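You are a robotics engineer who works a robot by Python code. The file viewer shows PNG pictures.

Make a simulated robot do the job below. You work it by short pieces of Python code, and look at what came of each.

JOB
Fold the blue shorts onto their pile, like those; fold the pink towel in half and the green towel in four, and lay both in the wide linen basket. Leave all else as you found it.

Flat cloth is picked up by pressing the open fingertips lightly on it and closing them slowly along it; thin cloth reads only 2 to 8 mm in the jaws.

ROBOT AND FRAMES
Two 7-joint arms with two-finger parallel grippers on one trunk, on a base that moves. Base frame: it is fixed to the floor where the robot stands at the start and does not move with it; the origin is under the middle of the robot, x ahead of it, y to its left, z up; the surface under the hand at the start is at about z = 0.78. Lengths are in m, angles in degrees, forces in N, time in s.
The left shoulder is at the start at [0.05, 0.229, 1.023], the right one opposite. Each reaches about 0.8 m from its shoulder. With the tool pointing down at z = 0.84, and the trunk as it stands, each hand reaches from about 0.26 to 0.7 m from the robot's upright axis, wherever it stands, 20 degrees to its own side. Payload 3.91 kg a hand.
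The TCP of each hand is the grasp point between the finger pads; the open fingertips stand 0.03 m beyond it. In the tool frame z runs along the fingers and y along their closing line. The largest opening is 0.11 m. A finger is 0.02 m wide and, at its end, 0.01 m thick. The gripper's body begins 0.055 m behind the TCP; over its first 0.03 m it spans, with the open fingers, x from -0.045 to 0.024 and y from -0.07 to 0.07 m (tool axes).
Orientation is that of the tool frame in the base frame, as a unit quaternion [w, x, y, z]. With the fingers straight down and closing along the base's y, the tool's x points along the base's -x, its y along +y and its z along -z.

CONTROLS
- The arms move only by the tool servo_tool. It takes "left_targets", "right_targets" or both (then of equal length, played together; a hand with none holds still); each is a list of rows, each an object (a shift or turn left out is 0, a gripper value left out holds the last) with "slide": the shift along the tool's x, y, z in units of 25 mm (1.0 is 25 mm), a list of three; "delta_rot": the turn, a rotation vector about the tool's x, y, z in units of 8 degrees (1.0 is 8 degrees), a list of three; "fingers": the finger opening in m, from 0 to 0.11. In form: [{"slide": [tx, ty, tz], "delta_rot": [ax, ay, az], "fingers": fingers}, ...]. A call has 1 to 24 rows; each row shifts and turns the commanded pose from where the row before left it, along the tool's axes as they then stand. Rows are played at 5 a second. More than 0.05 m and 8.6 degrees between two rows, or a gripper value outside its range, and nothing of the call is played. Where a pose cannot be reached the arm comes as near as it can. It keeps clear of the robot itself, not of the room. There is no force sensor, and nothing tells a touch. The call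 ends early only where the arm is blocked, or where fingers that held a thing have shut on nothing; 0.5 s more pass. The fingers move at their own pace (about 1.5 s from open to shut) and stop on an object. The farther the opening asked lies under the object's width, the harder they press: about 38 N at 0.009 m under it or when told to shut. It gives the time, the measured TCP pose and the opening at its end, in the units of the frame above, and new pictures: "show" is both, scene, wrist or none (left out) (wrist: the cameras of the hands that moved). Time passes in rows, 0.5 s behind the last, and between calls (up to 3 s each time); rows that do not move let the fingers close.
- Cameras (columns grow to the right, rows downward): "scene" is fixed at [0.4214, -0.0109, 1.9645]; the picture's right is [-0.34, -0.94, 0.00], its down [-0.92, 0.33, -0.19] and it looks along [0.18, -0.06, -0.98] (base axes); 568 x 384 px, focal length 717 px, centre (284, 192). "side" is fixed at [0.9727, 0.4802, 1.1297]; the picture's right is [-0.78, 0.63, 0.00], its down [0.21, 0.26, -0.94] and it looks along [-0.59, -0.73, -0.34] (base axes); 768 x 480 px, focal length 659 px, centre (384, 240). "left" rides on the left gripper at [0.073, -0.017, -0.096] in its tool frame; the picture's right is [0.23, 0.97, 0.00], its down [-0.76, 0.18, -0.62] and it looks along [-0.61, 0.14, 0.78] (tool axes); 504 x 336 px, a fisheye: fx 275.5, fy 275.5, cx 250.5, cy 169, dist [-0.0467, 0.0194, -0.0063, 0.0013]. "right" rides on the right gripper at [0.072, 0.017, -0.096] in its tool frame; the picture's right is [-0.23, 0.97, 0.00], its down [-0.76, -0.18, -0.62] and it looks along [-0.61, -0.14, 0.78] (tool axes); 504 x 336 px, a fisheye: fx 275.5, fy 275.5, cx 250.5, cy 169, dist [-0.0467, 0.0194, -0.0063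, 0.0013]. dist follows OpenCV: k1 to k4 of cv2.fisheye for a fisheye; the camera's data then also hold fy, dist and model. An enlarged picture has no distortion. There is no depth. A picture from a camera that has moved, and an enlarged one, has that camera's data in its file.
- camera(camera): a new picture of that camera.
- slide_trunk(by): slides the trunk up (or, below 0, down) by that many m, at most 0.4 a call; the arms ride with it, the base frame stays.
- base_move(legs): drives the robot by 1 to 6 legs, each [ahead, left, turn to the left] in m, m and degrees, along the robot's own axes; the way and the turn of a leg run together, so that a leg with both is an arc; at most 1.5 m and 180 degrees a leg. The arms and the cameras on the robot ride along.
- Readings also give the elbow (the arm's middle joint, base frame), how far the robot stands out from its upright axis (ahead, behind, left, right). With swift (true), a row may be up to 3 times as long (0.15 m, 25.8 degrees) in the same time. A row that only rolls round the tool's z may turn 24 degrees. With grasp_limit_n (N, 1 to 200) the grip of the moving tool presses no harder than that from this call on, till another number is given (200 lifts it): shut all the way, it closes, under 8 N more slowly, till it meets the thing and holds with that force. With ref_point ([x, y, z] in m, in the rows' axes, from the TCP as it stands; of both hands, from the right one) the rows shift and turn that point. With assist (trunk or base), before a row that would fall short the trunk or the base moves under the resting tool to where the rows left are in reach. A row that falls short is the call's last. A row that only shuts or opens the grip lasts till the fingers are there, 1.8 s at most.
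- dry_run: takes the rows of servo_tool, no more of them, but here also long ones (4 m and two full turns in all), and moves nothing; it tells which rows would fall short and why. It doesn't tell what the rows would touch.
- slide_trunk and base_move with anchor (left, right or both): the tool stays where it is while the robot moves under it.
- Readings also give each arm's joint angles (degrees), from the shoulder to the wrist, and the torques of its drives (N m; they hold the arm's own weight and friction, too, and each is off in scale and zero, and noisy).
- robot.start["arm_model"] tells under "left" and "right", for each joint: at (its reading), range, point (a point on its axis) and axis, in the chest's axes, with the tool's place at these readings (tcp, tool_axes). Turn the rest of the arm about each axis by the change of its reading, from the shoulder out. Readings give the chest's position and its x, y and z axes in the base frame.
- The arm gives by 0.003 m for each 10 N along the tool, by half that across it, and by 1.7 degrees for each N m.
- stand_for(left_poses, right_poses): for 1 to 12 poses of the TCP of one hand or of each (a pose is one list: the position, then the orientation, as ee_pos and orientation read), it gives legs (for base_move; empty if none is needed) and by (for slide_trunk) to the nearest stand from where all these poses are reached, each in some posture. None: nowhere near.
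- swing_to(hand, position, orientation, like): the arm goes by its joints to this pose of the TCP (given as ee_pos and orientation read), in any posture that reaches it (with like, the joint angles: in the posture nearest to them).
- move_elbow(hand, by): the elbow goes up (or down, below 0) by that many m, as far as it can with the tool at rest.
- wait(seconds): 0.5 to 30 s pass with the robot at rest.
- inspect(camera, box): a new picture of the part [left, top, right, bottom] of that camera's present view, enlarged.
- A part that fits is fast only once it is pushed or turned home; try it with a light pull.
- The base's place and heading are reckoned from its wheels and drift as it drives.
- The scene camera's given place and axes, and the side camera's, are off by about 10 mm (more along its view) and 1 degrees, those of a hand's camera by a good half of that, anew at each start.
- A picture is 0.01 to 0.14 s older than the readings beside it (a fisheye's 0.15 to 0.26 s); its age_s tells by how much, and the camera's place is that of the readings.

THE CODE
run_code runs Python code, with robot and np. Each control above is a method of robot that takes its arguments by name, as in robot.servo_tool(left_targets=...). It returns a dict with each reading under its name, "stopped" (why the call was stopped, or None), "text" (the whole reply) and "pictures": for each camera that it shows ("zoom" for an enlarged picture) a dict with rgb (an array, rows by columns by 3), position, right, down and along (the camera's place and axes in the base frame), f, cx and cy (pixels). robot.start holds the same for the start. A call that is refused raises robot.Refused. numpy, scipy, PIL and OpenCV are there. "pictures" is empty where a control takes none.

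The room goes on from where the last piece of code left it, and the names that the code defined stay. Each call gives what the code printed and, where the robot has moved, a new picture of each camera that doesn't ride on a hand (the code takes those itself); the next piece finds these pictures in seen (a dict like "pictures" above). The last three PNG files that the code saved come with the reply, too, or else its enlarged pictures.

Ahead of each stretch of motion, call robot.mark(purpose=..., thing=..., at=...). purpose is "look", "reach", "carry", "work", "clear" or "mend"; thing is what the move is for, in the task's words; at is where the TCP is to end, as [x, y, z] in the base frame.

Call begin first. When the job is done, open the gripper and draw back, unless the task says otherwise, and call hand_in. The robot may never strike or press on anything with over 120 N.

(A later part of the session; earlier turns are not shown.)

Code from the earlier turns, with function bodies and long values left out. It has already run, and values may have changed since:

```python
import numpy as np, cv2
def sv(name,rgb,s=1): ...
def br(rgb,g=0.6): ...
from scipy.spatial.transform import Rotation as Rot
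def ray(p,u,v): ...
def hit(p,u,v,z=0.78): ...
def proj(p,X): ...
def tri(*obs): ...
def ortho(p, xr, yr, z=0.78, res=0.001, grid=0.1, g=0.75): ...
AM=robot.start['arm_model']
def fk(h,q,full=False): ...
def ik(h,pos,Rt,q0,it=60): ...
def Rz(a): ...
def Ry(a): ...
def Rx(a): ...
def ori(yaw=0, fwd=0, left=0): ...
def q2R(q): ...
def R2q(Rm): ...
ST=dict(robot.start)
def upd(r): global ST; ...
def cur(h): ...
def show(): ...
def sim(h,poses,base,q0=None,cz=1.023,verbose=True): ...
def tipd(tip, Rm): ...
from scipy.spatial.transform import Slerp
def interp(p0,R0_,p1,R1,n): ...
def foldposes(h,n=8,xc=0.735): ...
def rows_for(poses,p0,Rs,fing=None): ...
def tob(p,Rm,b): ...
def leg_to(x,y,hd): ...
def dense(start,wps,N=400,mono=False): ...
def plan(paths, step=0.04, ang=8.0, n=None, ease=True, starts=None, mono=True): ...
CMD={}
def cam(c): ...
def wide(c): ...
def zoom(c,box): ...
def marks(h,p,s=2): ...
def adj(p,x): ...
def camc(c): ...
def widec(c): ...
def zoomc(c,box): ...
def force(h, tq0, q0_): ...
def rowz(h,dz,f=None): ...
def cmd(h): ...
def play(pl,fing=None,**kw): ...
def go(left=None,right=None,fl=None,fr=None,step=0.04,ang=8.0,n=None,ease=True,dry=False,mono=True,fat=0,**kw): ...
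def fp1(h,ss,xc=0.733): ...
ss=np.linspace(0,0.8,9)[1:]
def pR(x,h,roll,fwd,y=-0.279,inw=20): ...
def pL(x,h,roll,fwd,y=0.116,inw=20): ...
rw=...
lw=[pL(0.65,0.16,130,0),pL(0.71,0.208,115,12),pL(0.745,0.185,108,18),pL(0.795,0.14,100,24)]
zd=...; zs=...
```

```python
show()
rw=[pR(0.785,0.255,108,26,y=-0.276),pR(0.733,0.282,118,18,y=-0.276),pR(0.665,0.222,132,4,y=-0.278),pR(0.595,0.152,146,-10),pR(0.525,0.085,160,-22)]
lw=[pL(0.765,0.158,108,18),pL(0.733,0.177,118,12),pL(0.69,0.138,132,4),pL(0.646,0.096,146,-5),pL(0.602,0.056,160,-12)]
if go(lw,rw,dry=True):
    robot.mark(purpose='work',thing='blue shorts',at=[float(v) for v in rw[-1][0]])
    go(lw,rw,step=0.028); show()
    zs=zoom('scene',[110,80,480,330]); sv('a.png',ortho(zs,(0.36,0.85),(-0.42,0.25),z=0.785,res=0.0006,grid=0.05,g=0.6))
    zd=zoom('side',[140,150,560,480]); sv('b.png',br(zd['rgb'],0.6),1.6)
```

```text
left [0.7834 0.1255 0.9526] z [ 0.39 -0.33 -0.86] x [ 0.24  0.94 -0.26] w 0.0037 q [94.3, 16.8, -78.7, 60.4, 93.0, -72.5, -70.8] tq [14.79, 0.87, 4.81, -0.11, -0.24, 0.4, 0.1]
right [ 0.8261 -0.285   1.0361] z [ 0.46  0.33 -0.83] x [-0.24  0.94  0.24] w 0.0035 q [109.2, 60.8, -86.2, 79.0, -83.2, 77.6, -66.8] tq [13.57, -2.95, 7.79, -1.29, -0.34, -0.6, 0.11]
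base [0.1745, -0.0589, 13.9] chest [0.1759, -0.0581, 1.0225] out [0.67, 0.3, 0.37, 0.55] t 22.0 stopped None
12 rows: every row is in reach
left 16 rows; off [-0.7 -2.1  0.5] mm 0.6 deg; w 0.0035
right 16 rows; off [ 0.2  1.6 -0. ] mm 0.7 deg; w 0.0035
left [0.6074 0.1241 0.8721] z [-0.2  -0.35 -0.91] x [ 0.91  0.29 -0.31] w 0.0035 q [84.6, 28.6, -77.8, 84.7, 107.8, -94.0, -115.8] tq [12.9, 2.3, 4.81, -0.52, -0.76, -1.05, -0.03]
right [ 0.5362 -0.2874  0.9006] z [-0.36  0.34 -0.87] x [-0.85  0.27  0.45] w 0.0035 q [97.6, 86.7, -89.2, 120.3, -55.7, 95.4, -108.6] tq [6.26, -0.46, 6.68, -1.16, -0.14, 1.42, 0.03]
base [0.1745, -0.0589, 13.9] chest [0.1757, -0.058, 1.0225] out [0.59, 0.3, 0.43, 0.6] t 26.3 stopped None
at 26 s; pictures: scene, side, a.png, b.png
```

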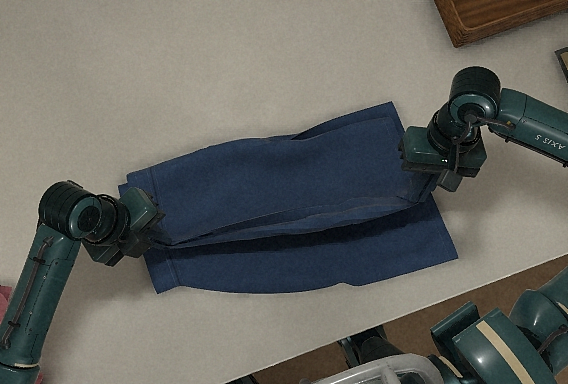

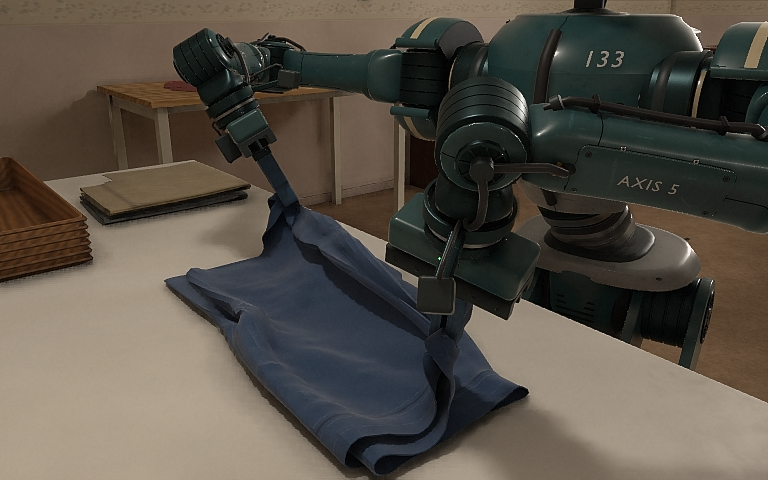

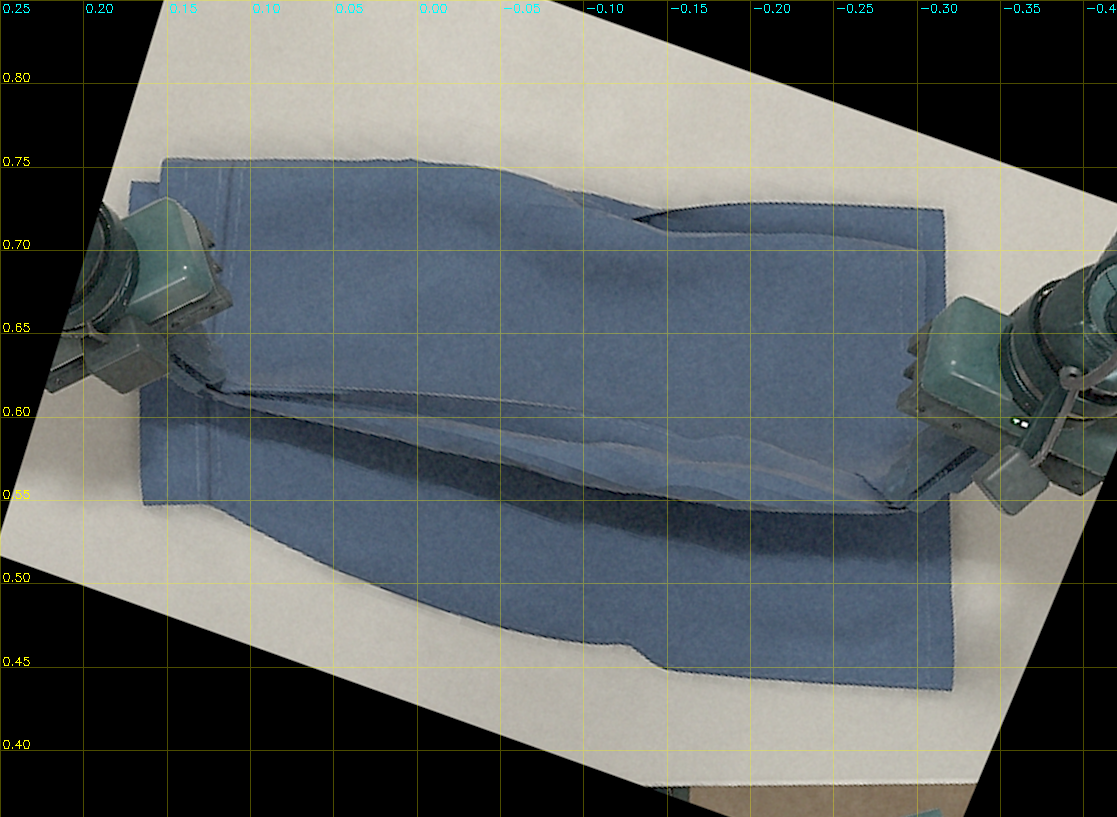

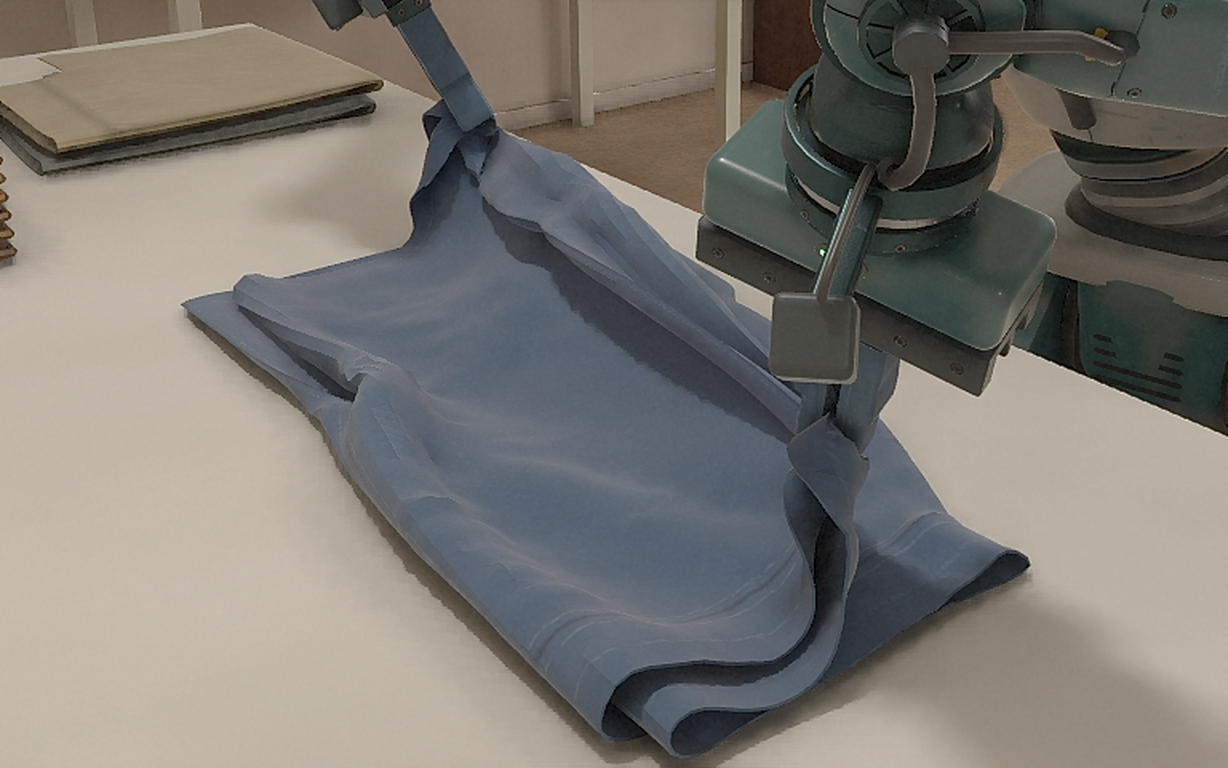

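```python
rw=[pR(0.475,0.045,170,-29,y=-0.280,inw=24),pR(0.433,0.014,180,-33,y=-0.281,inw=26)]
lw=[pL(0.572,0.032,170,-17,y=0.117,inw=24),pL(0.547,0.014,180,-20,y=0.118,inw=26)]
if go(lw,rw,dry=True):
    robot.mark(purpose='work',thing='blue shorts',at=[float(v) for v in rw[-1][0]])
    go(lw,rw,step=0.03)
    robot.mark(purpose='clear',thing='blue shorts',at=[float(v) for v in rw[-1][0]+[0,-0.02,0.01]])
    go([(lw[-1][0]+[0,0.02,0.008],lw[-1][1])],[(rw[-1][0]+[0,-0.02,0.008],rw[-1][1])],n=4,ease=False,fl=lambda s:0.012+0.028*s,fr=lambda s:0.012+0.028*s); show()
    zs=zoom('scene',[110,80,480,330]); sv('a.png',ortho(zs,(0.36,0.85),(-0.42,0.25),z=0.785,res=0.0006,grid=0.05,g=0.6))
    zd=zoom('side',[140,150,560,480]); sv('b.png',br(zd['rgb'],0.6),1.6)
    L4=camc('left');R4=camc('right'); sv('c.png',br(np.hstack([L4['rgb'][::-1,::-1],R4['rgb'][::-1,::-1]]),0.6),1.4)
```

```text
5 rows: every row is in reach
left 6 rows; off [ 0.3  0.4 -0.4] mm 0.2 deg; w 0.0035
right 6 rows; off [ 0.  -0.5 -1. ] mm 0.2 deg; w 0.0035
left 4 rows; off [ 0.4  0.2 -0.3] mm 0.3 deg; w 0.0398
right 4 rows; off [ 0.6 -0.5 -0.7] mm 0.2 deg; w 0.0405
left [0.5573 0.1511 0.8352] z [-0.33 -0.43 -0.84] x [ 0.94 -0.08 -0.33] w 0.0398 q [76.6, 36.9, -75.9, 91.2, 112.3, -94.8, -138.4] tq [11.61, -0.1, 5.05, 0.67, 0.35, 0.09, 0.01]
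right [ 0.4494 -0.3139  0.8338] z [-0.52  0.41 -0.74] x [-0.84 -0.13  0.52] w 0.0405 q [88.7, 100.8, -99.0, 128.6, -55.1, 90.2, -141.0] tq [2.9, -0.02, 6.15, 0.21, 0.55, 0.24, 0.04]
base [0.1745, -0.0589, 13.9] chest [0.1756, -0.0579, 1.0221] out [0.56, 0.3, 0.47, 0.6] t 29.8 stopped None
at 30 s; pictures: scene, side, a.png, b.png, c.png
```

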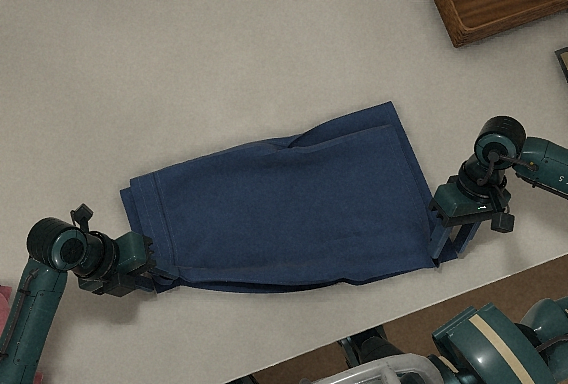

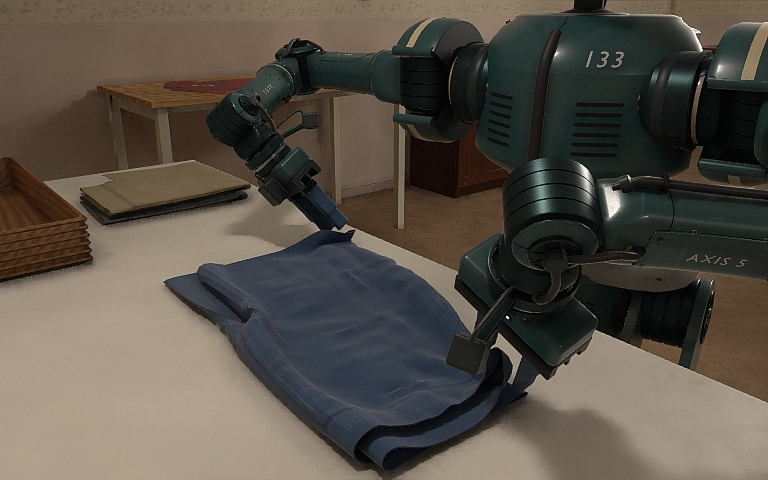

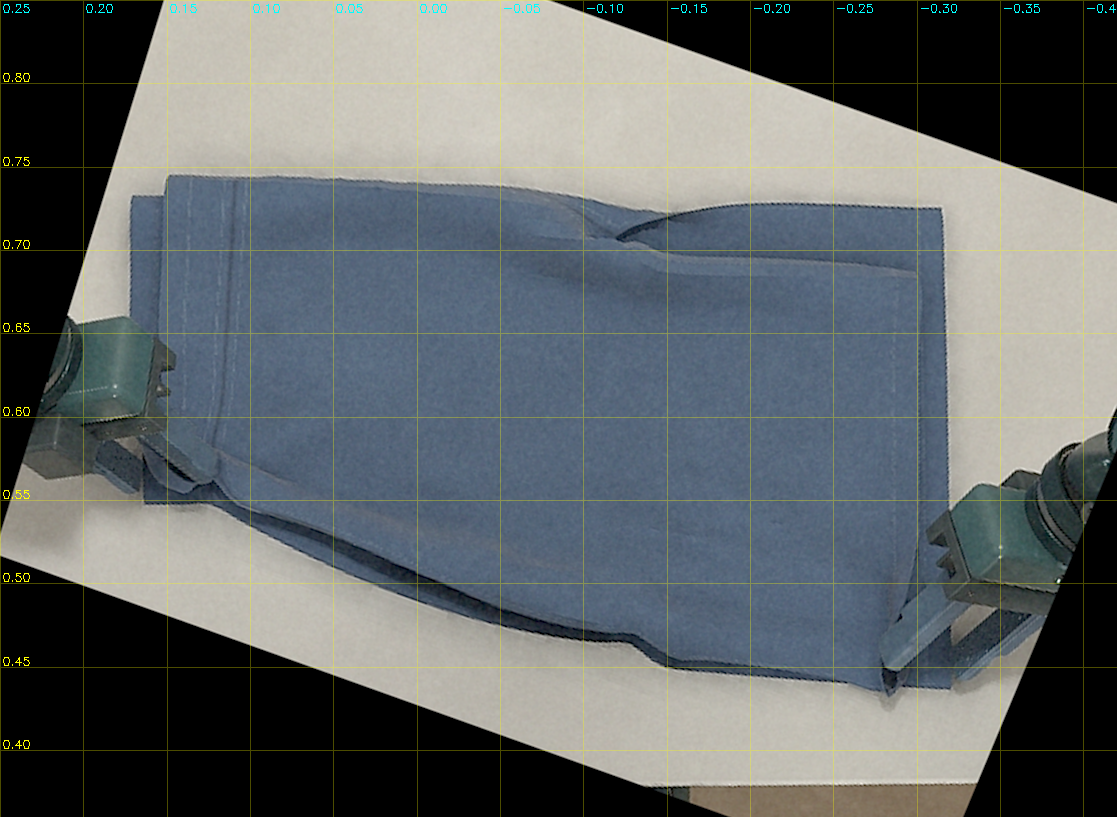

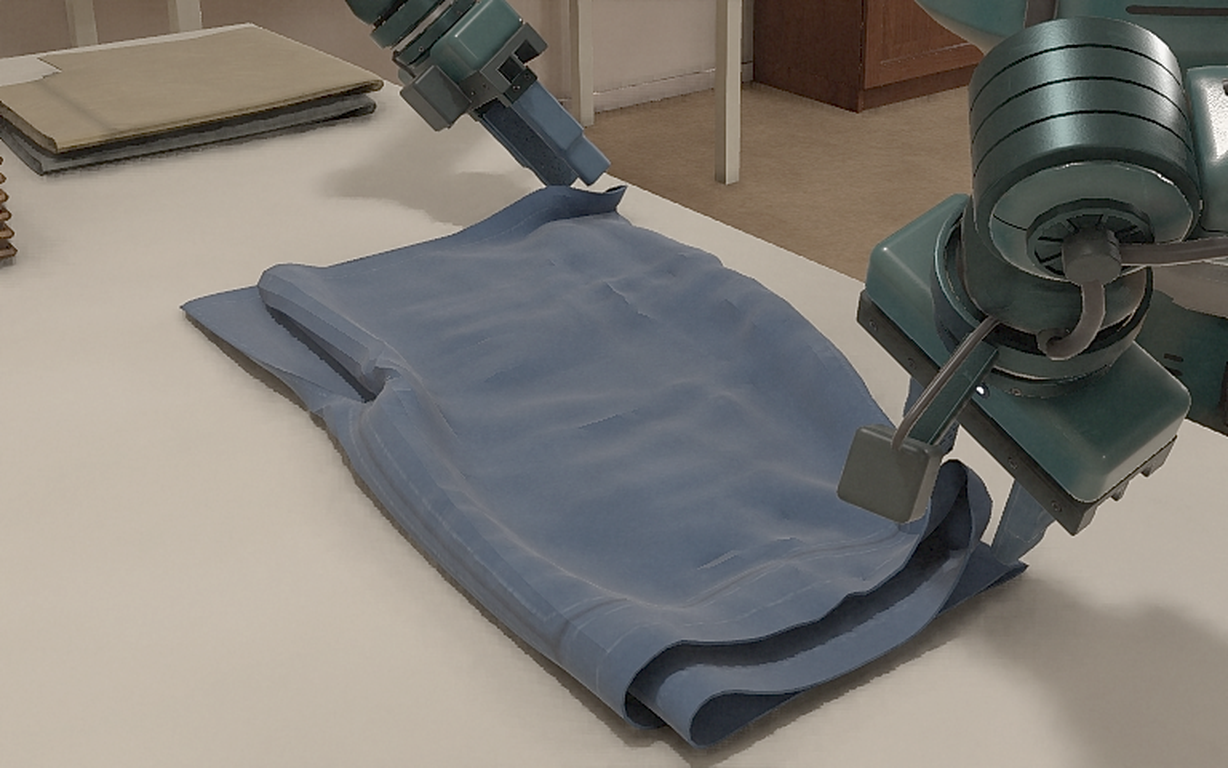

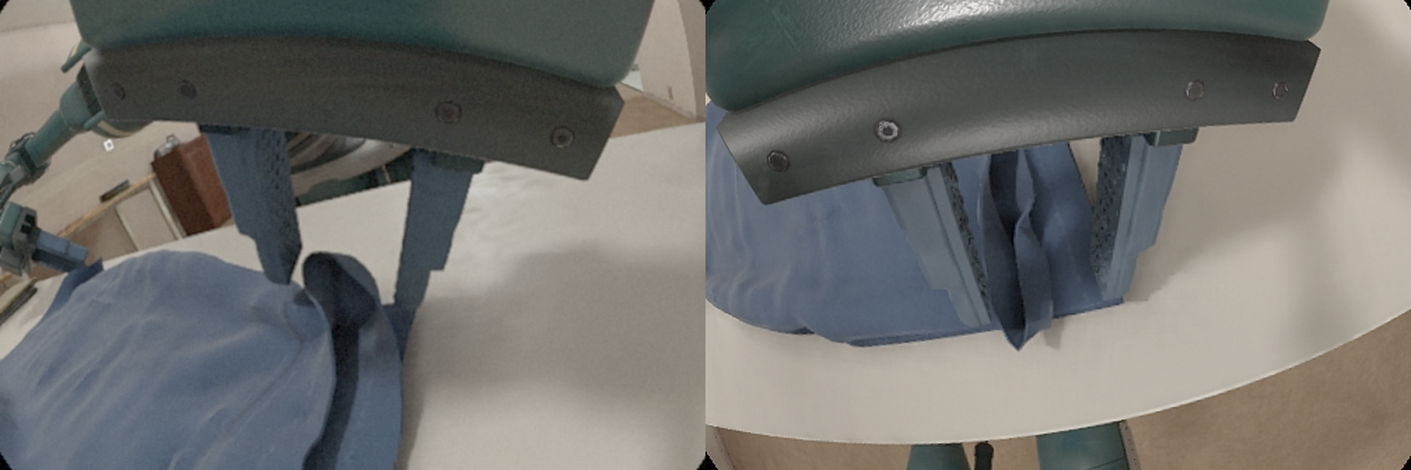

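```python
pl_,Rl_=cmd('left');pr_,Rr_=cmd('right')
lw=[(pl_+[0,0.025,-0.002],Rl_),(pl_+[0,0.055,0.004],Rl_),(pl_+[0.01,0.085,0.06],ori(-165,-8,-15))]
rw=[(pr_+[0,-0.025,-0.005],Rr_),(pr_+[0,-0.055,0.0],Rr_),(pr_+[0.01,-0.09,0.06],ori(0,-18,15))]
if go(lw,rw,dry=True):
    robot.mark(purpose='clear',thing='blue shorts',at=[float(v) for v in rw[-1][0]])
    go(lw,rw,step=0.02); show()
    zs=zoom('scene',[110,80,480,330]); sv('a.png',ortho(zs,(0.36,0.85),(-0.42,0.25),z=0.785,res=0.0006,grid=0.05,g=0.6))
    zd=zoom('side',[140,150,560,480]); sv('b.png',br(zd['rgb'],0.6),1.6)
    L4=widec('left'); sv('c.png',br(L4['rgb'][::-1,::-1],0.7),2)
```

```text
6 rows: every row is in reach
left 9 rows; off [ 0.3 -0.2 -0.3] mm 0.4 deg; w 0.0398
right 9 rows; off [ 0.4 -0.1 -0.5] mm 0.4 deg; w 0.0405
left [0.5672 0.2357 0.8952] z [-0.14 -0.25 -0.96] x [ 0.95  0.23 -0.2 ] w 0.0398 q [86.0, 45.9, -74.8, 95.0, 105.3, -100.3, -127.1] tq [11.23, -0.35, 5.04, -0.08, 0.22, 0.01, 0.01]
right [ 0.4592 -0.4035  0.894 ] z [-0.3   0.25 -0.92] x [-0.95 -0.04  0.3 ] w 0.0405 q [96.0, 113.1, -84.6, 128.1, -62.5, 107.5, -145.3] tq [0.79, -2.23, 6.54, -1.19, 0.42, 0.2, 0.09]
base [0.1745, -0.0589, 13.9] chest [0.1756, -0.058, 1.0237] out [0.57, 0.3, 0.5, 0.58] t 32.1 stopped None
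at 32 s; pictures: scene, side, a.png, b.png, c.png
```

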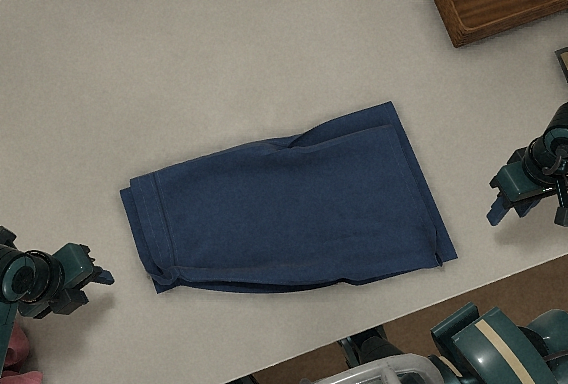

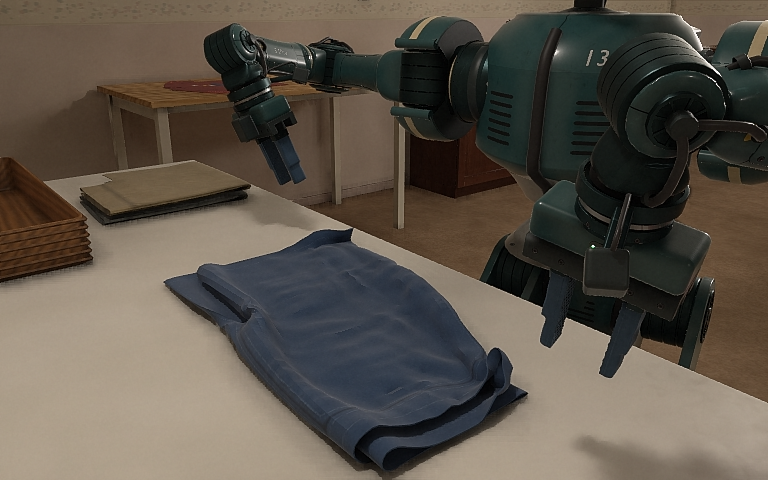

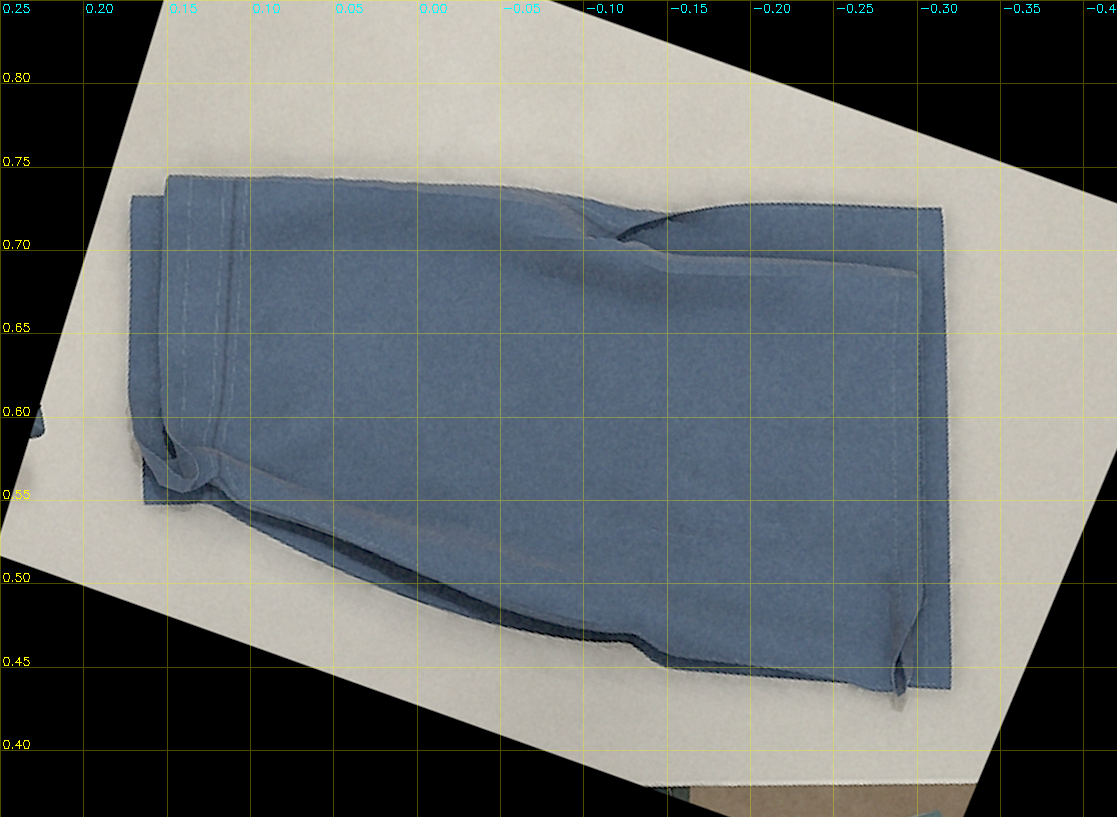

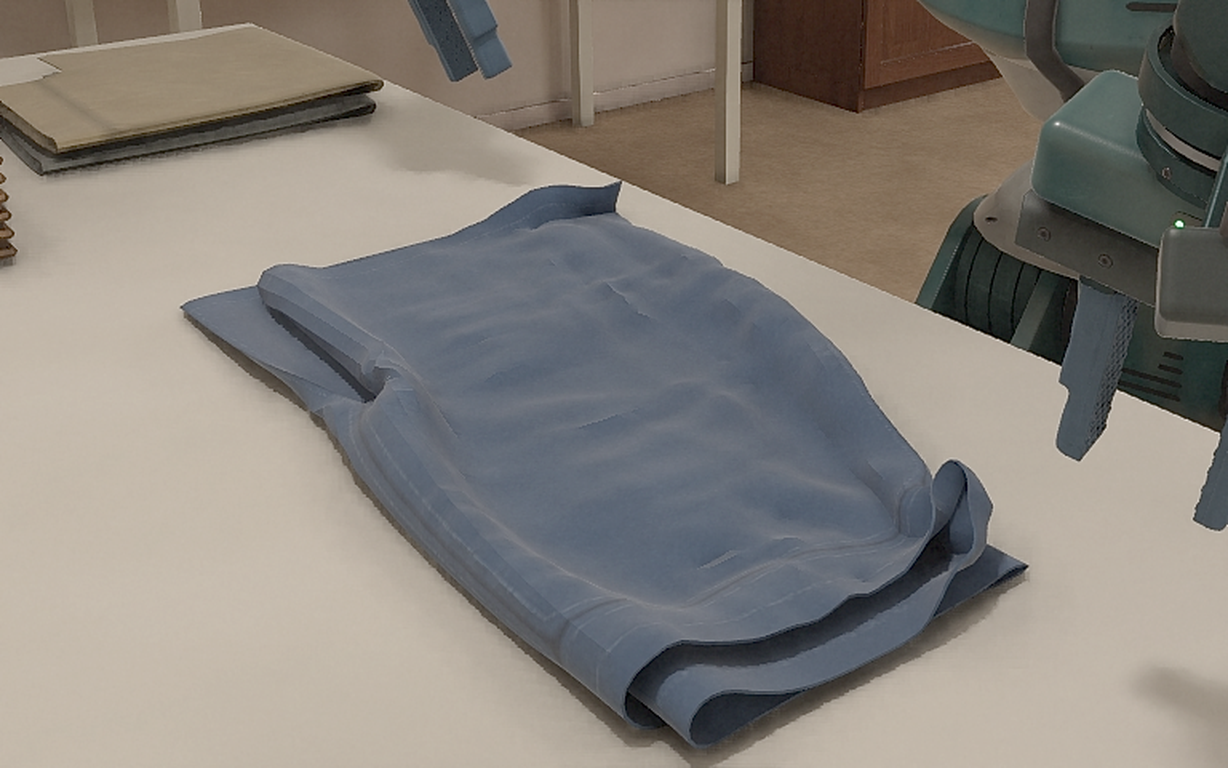

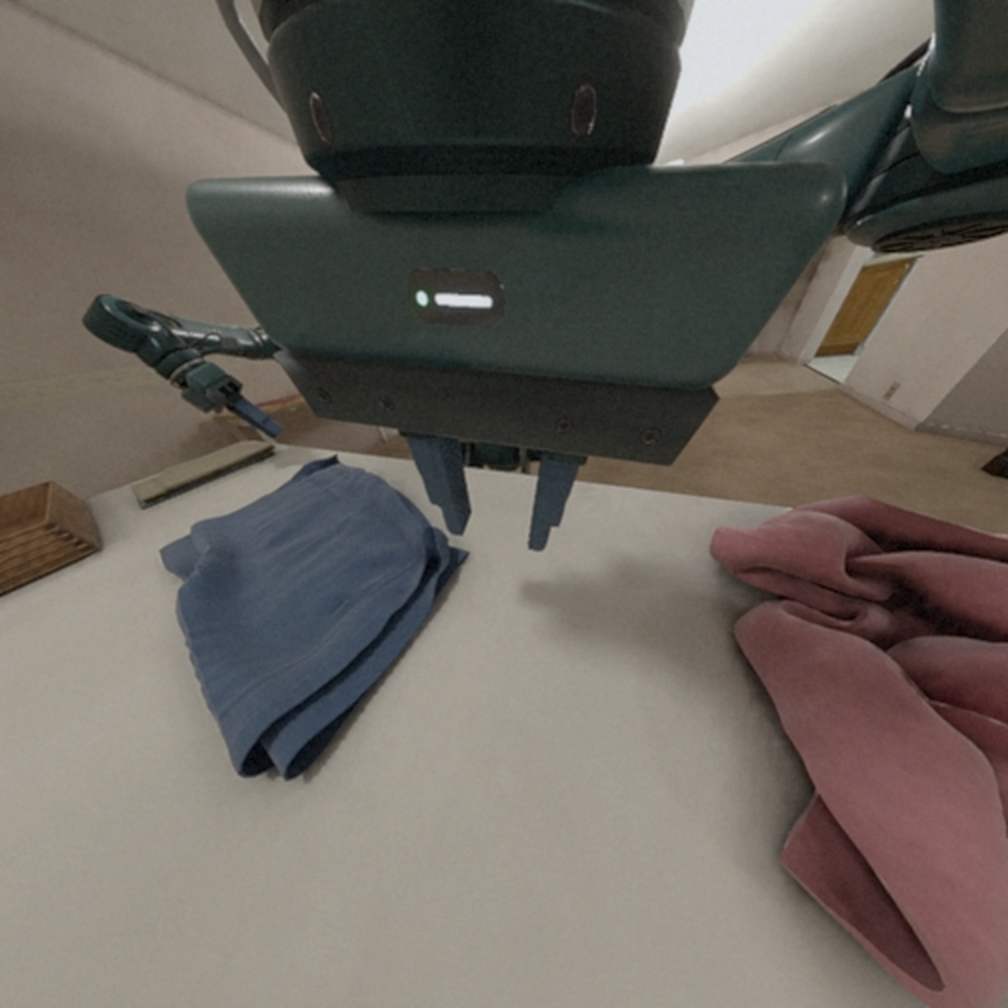

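```python
def segd(a0,a1,b0,b1):
    s=np.linspace(0,1,8)[:,None]; A=a0+(a1-a0)*s;B=b0+(b1-b0)*s
    return np.linalg.norm(A[:,None]-B[None],axis=2).min()
def caps(h,q):
    p,Rm,pts,_=fk(h,q,True); cy=-0.017 if h=='left' else 0.017
    return [(pts[1],pts[3],0.055),(pts[3],pts[5],0.05),(pts[5],p-0.08*Rm[:,2],0.055),(p-0.08*Rm[:,2]+0.05*Rm[:,1],p-0.08*Rm[:,2]-0.05*Rm[:,1],0.04),(p+Rm@[0.08,cy,-0.1],p+Rm@[0.05,cy,-0.14],0.025)]
def evalplan(PL,PR,base,cz=1.023,q0=None,verbose=False):
    B=Rz(base[2]);o=np.array([base[0],base[1],cz]); qs={h:np.array(ST[h+'_joint angles'] if q0 is None else q0[h],float) for h in('left','right')}
    worst=0;clear=1;body=1;lim=999
    for k,(a,b) in enumerate(zip(PL,PR)):
        for h,(p,Rm) in(('left',a),('right',b)):
            q,e,ea=ik(h,B.T@(p-o),B.T@Rm,qs[h],it=40 if k==0 else 20); qs[h]=q; worst=max(worst,e+ea*0.002)
            rg=np.array(AM[h]['range']); lim=min(lim,(q-rg[:,0]).min(),(rg[:,1]-q).min())
            if verbose: print(h,p.round(3),q.round(0),round(e,3),round(ea,1))
        CL,CR=caps('left',qs['left']),caps('right',qs['right'])
        clear=min(clear,min(segd(u[0],u[1],v[0],v[1])-u[2]-v[2] for u in CL for v in CR))
        for C in(CL,CR):
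            for u in C[1:]:
                for yy in(-0.06,0.06): body=min(body,segd(u[0],u[1],np.array([0,yy,-0.25]),np.array([0,yy,0.08]))-u[2]-0.115)
    return round(worst,3),round(clear,3),round(body,3),round(lim)
def T2(x,yaw,fwd):
    out=[]
    for y,hh,lf in[(-0.295,0,0),(-0.1,0.16,0),(0.06,0.025,-20)]:
        Rm=ori(yaw,fwd,lf); out.append((tipd((x,y,0.783+hh),Rm),Rm))
    return out
import itertools,time
t0=time.time();res=[]
for far in('left','right'):
  for bx,by,hd in itertools.product((0.10,0.17),(-0.3,-0.2,-0.1,0.0),(-30,-15,0) if far=='left' else (14,30,45)):
    for ff,fn in((25,0),(25,20)):
        if far=='left': PL=T2(0.66,-180,ff);PR=T2(0.435,0,fn)
        else: PR=T2(0.66,-180,ff);PL=T2(0.435,-180,fn)
        q0={'left':ST['left_joint angles'],'right':ST['right_joint angles'] if far=='left' else [85,39,-99,42,-104,37,30]}
        res.append((evalplan(PL,PR,(bx,by,hd),q0=q0),far,bx,by,hd,ff,fn))
print(time.time()-t0)
for r_ in sorted(res,key=lambda r:(r[0][0]>0.002,-min(r[0][1],r[0][2])+r[0][0]*5))[:16]: print(r_)
```

```text
3.522503614425659
((np.float64(0.005), np.float64(0.028), np.float64(-0.012), 2), 'right', 0.17, -0.3, 45, 25, 20)
((np.float64(0.028), np.float64(0.027), np.float64(0.065), 2), 'right', 0.1, -0.3, 45, 25, 20)
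((np.float64(0.028), np.float64(0.0), np.float64(0.071), 2), 'right', 0.17, -0.3, 45, 25, 0)
((np.float64(0.038), np.float64(0.001), np.float64(0.061), 2), 'left', 0.17, 0.0, -15, 25, 0)
((np.float64(0.061), np.float64(0.05), np.float64(0.023), 2), 'left', 0.17, 0.0, -15, 25, 20)
((np.float64(0.089), np.float64(0.062), np.float64(0.091), 2), 'left', 0.1, 0.0, -15, 25, 20)
((np.float64(0.076), np.float64(-0.024), np.float64(0.051), 2), 'left', 0.17, -0.1, 0, 25, 0)
((np.float64(0.087), np.float64(0.03), np.float64(0.08), 2), 'left', 0.1, -0.1, 0, 25, 20)
((np.float64(0.088), np.float64(0.034), np.float64(0.097), 2), 'right', 0.1, -0.2, 30, 25, 20)
((np.float64(0.088), np.float64(0.034), np.float64(0.031), 2), 'right', 0.17, -0.2, 30, 25, 20)
((np.float64(0.082), np.float64(-0.001), np.float64(0.101), 2), 'right', 0.17, -0.2, 30, 25, 0)
((np.float64(0.083), np.float64(-0.001), np.float64(0.148), 2), 'right', 0.1, -0.3, 45, 25, 0)
((np.float64(0.089), np.float64(0.002), np.float64(0.129), 2), 'left', 0.1, 0.0, -15, 25, 0)
((np.float64(0.087), np.float64(-0.017), np.float64(0.119), 2), 'left', 0.1, -0.1, 0, 25, 0)
((np.float64(0.113), np.float64(0.0), np.float64(0.16), 2), 'right', 0.1, -0.2, 30, 25, 0)
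((np.float64(0.136), np.float64(0.034), np.float64(0.067), 6), 'right', 0.1, -0.3, 30, 25, 20)
at 32 s; pictures: none, as the robot has not moved
```

```python
def T2(x,yaw,fwd,lfe,fwe):
    out=[]
    for y,hh,lf,fw in[(-0.295,0,0,fwd),(-0.1,0.16,lfe/2,(fwd+fwe)/2),(0.06,0.025,lfe,fwe)]:
        Rm=ori(yaw,fw,lf); out.append((tipd((x,y,0.783+hh),Rm),Rm))
    return out
rng=np.random.default_rng(0)
def score(v,far,yl,yr,verbose=False):
    bx,by,hd,cz,ff,fn,lf,ln,fef,fen=v
    if far=='left': PL=T2(0.66,yl,ff,lf,fef);PR=T2(0.435,yr,fn,ln,fen)
    else: PR=T2(0.66,yr,ff,lf,fef);PL=T2(0.435,yl,fn,ln,fen)
    q0={'left':[86,30,-80,80,100,-90,-120 if yl else 50],'right':[90,70,-90,100,-70,90,30 if yr else -140]}
    w,c,b,l=evalplan(PL,PR,(bx,by,hd),cz,q0,verbose)
    return min(c,0.05)+min(b,0.03)-5*w+min(l,12)*0.002-0.0002*(abs(lf)+abs(ln))-0.05*abs(cz-1.023),(w,c,b,l)
lo=np.array([0.05,-0.4,-45,1.0,0,-10,-25,-25,-10,-10]);hi=np.array([0.18,0.15,50,1.15,42,35,25,25,42,35])
best={}
t0=time.time()
for far,yl,yr,v in[('left',-180,0,[0.17,-0.05,-20,1.023,35,15,0,15,25,15]),('right',-180,-180,[0.14,-0.3,42,1.023,25,20,15,0,35,15])]:
    v=np.array(v,float); s,inf=score(v,far,yl,yr)
    for it in range(500):
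        v2=np.clip(v+rng.normal(size=10)*(hi-lo)*0.07*(rng.random(10)<0.5),lo,hi); s2,i2=score(v2,far,yl,yr)
        if s2>s: v,s,inf=v2,s2,i2
    best[far]=v; print(far,v.round(3),s,inf); score(v,far,yl,yr,True)
print(time.time()-t0)
```

```text
left [  0.143   0.06  -31.649   1.023  28.143  15.063  -0.503   4.921  11.625
   4.231] 0.10291321190339156 (np.float64(0.0), np.float64(0.058), np.float64(0.038), 12)
left [ 0.646 -0.295  0.814] [ 87. -11. -95.  43.  63. -84. -91.] 0.0 0.0
right [ 0.427 -0.295  0.815] [  90.   50.  -95.  120. -102.   74. -140.] 0.0 0.0
left [ 0.65  -0.1    0.975] [ 105.   28.  -86.   93.   83. -102.  -86.] 0.0 0.0
right [ 0.43  -0.101  0.974] [ 110.   18.  -82.  114.  -74.   88. -114.] 0.0 0.0
left [0.654 0.06  0.839] [ 92.  61. -92. 117.  79. -89. -92.] 0.0 0.0
right [0.433 0.057 0.839] [100. -11. -96. 104. -85.  75. -97.] 0.0 0.0
right [ 0.131 -0.335 37.665  1.024 11.497 21.251  7.352  0.116 11.05  17.909] 0.10246324262725638 (np.float64(0.0), np.float64(0.082), np.float64(0.038), 12)
left [ 0.424 -0.295  0.815] [ 93. -11. -98. 113.  68. -81. -90.] 0.0 0.0
right [ 0.654 -0.295  0.814] [  91.   62.  -95.  115. -103.   86.   92.] 0.0 0.0
left [ 0.425 -0.1    0.975] [ 107.   25.  -81.  116.   94.  -86. -124.] 0.0 0.0
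right [ 0.654 -0.102  0.974] [107.  26. -91.  78. -88.  96.  89.] 0.0 0.0
left [0.426 0.06  0.84 ] [  91.   44.  -92.  110.   81.  -73. -151.] 0.0 0.0
right [0.654 0.056 0.839] [ 91.  -8. -94.  28. -94.  79.  74.] 0.0 0.0
39.50373911857605
at 32 s; pictures: none, as the robot has not moved
```

```python
def drive(x,y,hd,**kw):
    r=upd(robot.base_move(legs=[leg_to(x,y,hd)],**kw)); CMD.clear()
    if r['stopped']: print('STOPPED',r['text'])
    return r
RL=ori(-180,28,3);RR=ori(0,15,3)
pl0=tipd((0.658,-0.297,0.83),RL); pr0=tipd((0.437,-0.297,0.83),RR)
robot.mark(purpose='reach',thing='blue shorts',at=[float(v) for v in pl0])
drive(0.143,0.055,-31.5); show()
lw=[(pl0,RL)];rw=[(pr0,RR)]
lw=[((cur('left')[0]+pl0)/2+[0,0,0.02],Slerp([0,1],Rot.from_matrix([cur('left')[1],RL]))(0.5).as_matrix()),(pl0,RL)]
rw=[((cur('right')[0]+pr0)/2+[0,0,0.025],Slerp([0,1],Rot.from_matrix([cur('right')[1],RR]))(0.5).as_matrix()),(pr0,RR)]
if go(lw,rw,dry=True):
    go(lw,rw,fl=0.07,fr=0.07); show()
    L5=camc('left');R5=camc('right')
    sv('a.png',ortho(L5,(0.55,0.8),(-0.42,-0.1),z=0.787,res=0.0004,grid=0.05,g=0.6))
    sv('b.png',ortho(R5,(0.33,0.58),(-0.42,-0.1),z=0.787,res=0.0004,grid=0.05,g=0.6))
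    sv('c.png',br(np.hstack([L5['rgb'][::-1,::-1],R5['rgb'][::-1,::-1]]),0.6),1.4)
```

```text
left [ 0.6257 -0.0258  0.8953] z [-0.28 -0.07 -0.96] x [ 0.82 -0.54 -0.2 ] w 0.0398 q [86.0, 45.8, -74.9, 94.8, 105.3, -100.4, -127.3] tq [11.25, 0.42, 5.14, 0.04, 0.2, 0.03, 0.08]
right [ 0.0846 -0.3834  0.8942] z [-0.02  0.39 -0.92] x [-0.68  0.67  0.3 ] w 0.0405 q [96.0, 113.3, -84.6, 128.1, -62.4, 107.5, -145.3] tq [0.93, -2.7, 6.25, -0.86, 0.31, 0.11, 0.04]
base [0.1459, 0.0575, -33.1] chest [0.1432, 0.0592, 1.0237] out [0.57, 0.3, 0.5, 0.58] t 34.4 stopped None
11 rows: every row is in reach
left 11 rows; off [ 0.1 -1.2  0.2] mm 0.2 deg; w 0.0698
right 11 rows; off [ 0.2 -1.  -0.7] mm 0.3 deg; w 0.0695
left [ 0.644  -0.2997  0.8613] z [ 0.47  0.05 -0.88] x [ 0.88 -0.01  0.47] w 0.0698 q [92.2, -12.5, -94.0, 40.4, 66.6, -90.0, -93.7] tq [14.34, 0.55, 3.28, -0.42, -0.47, 0.0, 0.09]
right [ 0.4294 -0.2996  0.8608] z [ 0.25  0.05 -0.97] x [-0.97  0.01 -0.25] w 0.0695 q [91.4, 48.9, -87.6, 116.7, -93.7, 78.9, -144.6] tq [12.38, -0.1, 7.64, -0.51, -0.18, -0.3, 0.12]
base [0.1459, 0.0572, -33.1] chest [0.1434, 0.0587, 1.0232] out [0.66, 0.3, 0.3, 0.51] t 37.1 stopped None
at 37 s; pictures: scene, side, a.png, b.png, c.png
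```

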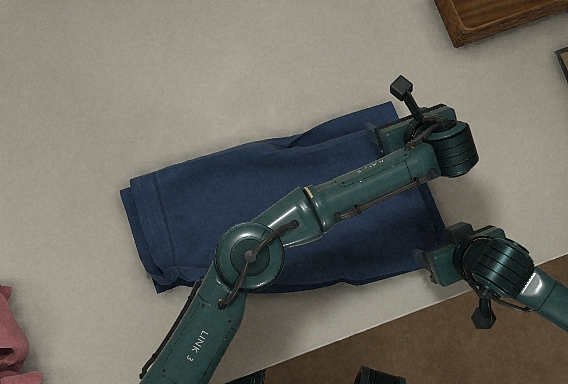

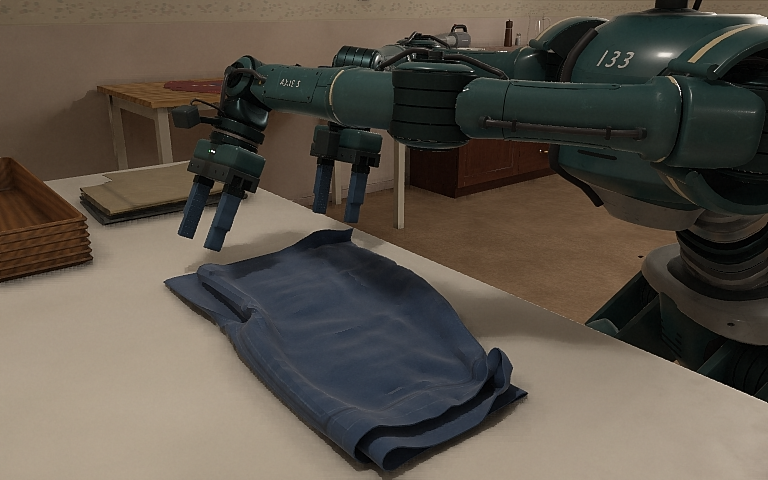

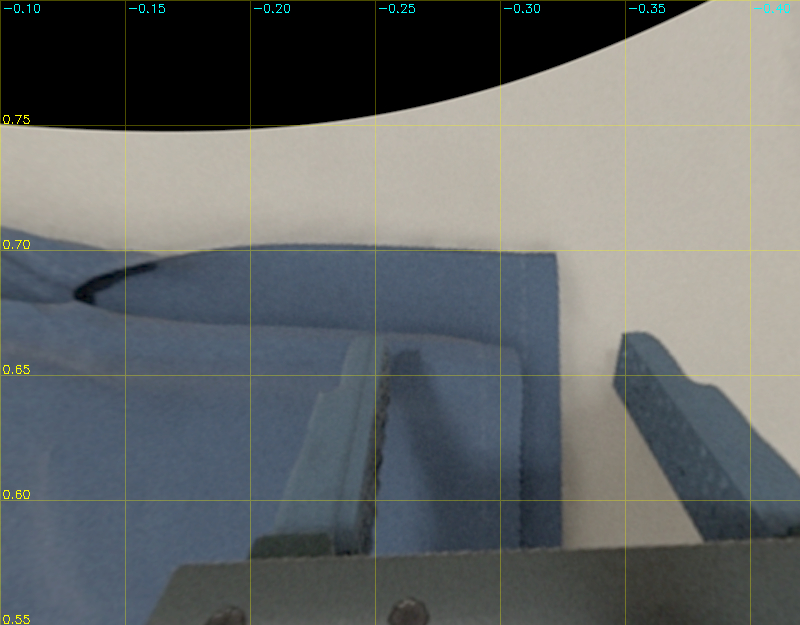

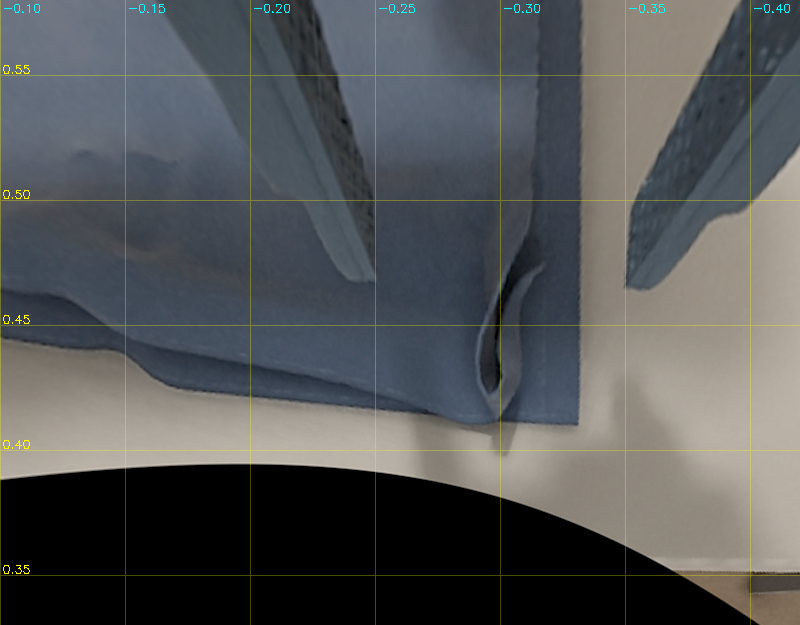

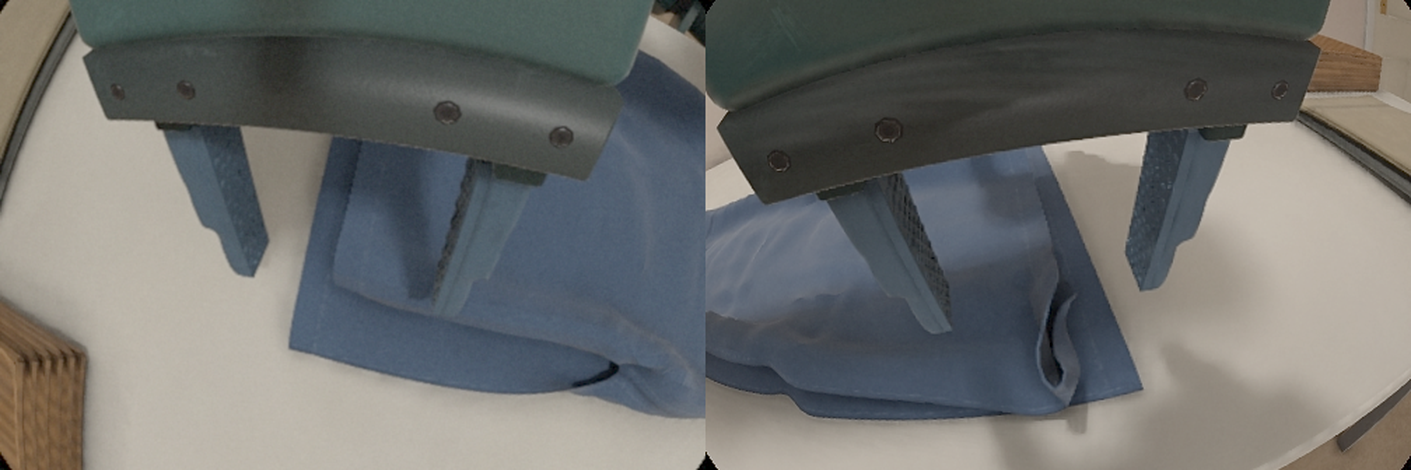

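```python
tl=np.array([0.654,-0.296,0.781]);tr=np.array([0.432,-0.304,0.782])
pl1=tipd(tl,RL);pr1=tipd(tr,RR)
robot.mark(purpose='reach',thing='blue shorts',at=[float(v) for v in pl1])
go([(pl1,RL)],[(pr1,RR)],step=0.014); show()
L5=camc('left');R5=camc('right')
sv('c.png',br(np.hstack([L5['rgb'][::-1,::-1],R5['rgb'][::-1,::-1]]),0.6),1.4)
sv('b.png',br(zoom('side',[150,190,390,340])['rgb'],0.6),1.5)
```

```text
left 6 rows; off [0.6 0.  0.6] mm 0.1 deg; w 0.0698
right 6 rows; off [ 0.4 -0.9  2.7] mm 0.3 deg; w 0.0695
left [ 0.6405 -0.2975  0.8127] z [ 0.47  0.05 -0.88] x [ 0.88 -0.01  0.47] w 0.0698 q [87.2, -12.3, -95.8, 41.3, 63.8, -86.6, -91.0] tq [13.67, -0.36, 3.27, -0.72, -0.41, -0.13, 0.0]
right [ 0.4246 -0.3065  0.8162] z [ 0.26  0.05 -0.96] x [-0.97  0.01 -0.26] w 0.0695 q [87.3, 50.5, -91.7, 117.2, -99.5, 73.3, -145.1] tq [10.17, 0.29, 5.06, 0.04, 0.11, 0.28, 0.17]
base [0.1459, 0.0572, -33.1] chest [0.1433, 0.0591, 1.0241] out [0.65, 0.3, 0.3, 0.51] t 38.6 stopped None
at 39 s; pictures: scene, side, c.png, b.png
```

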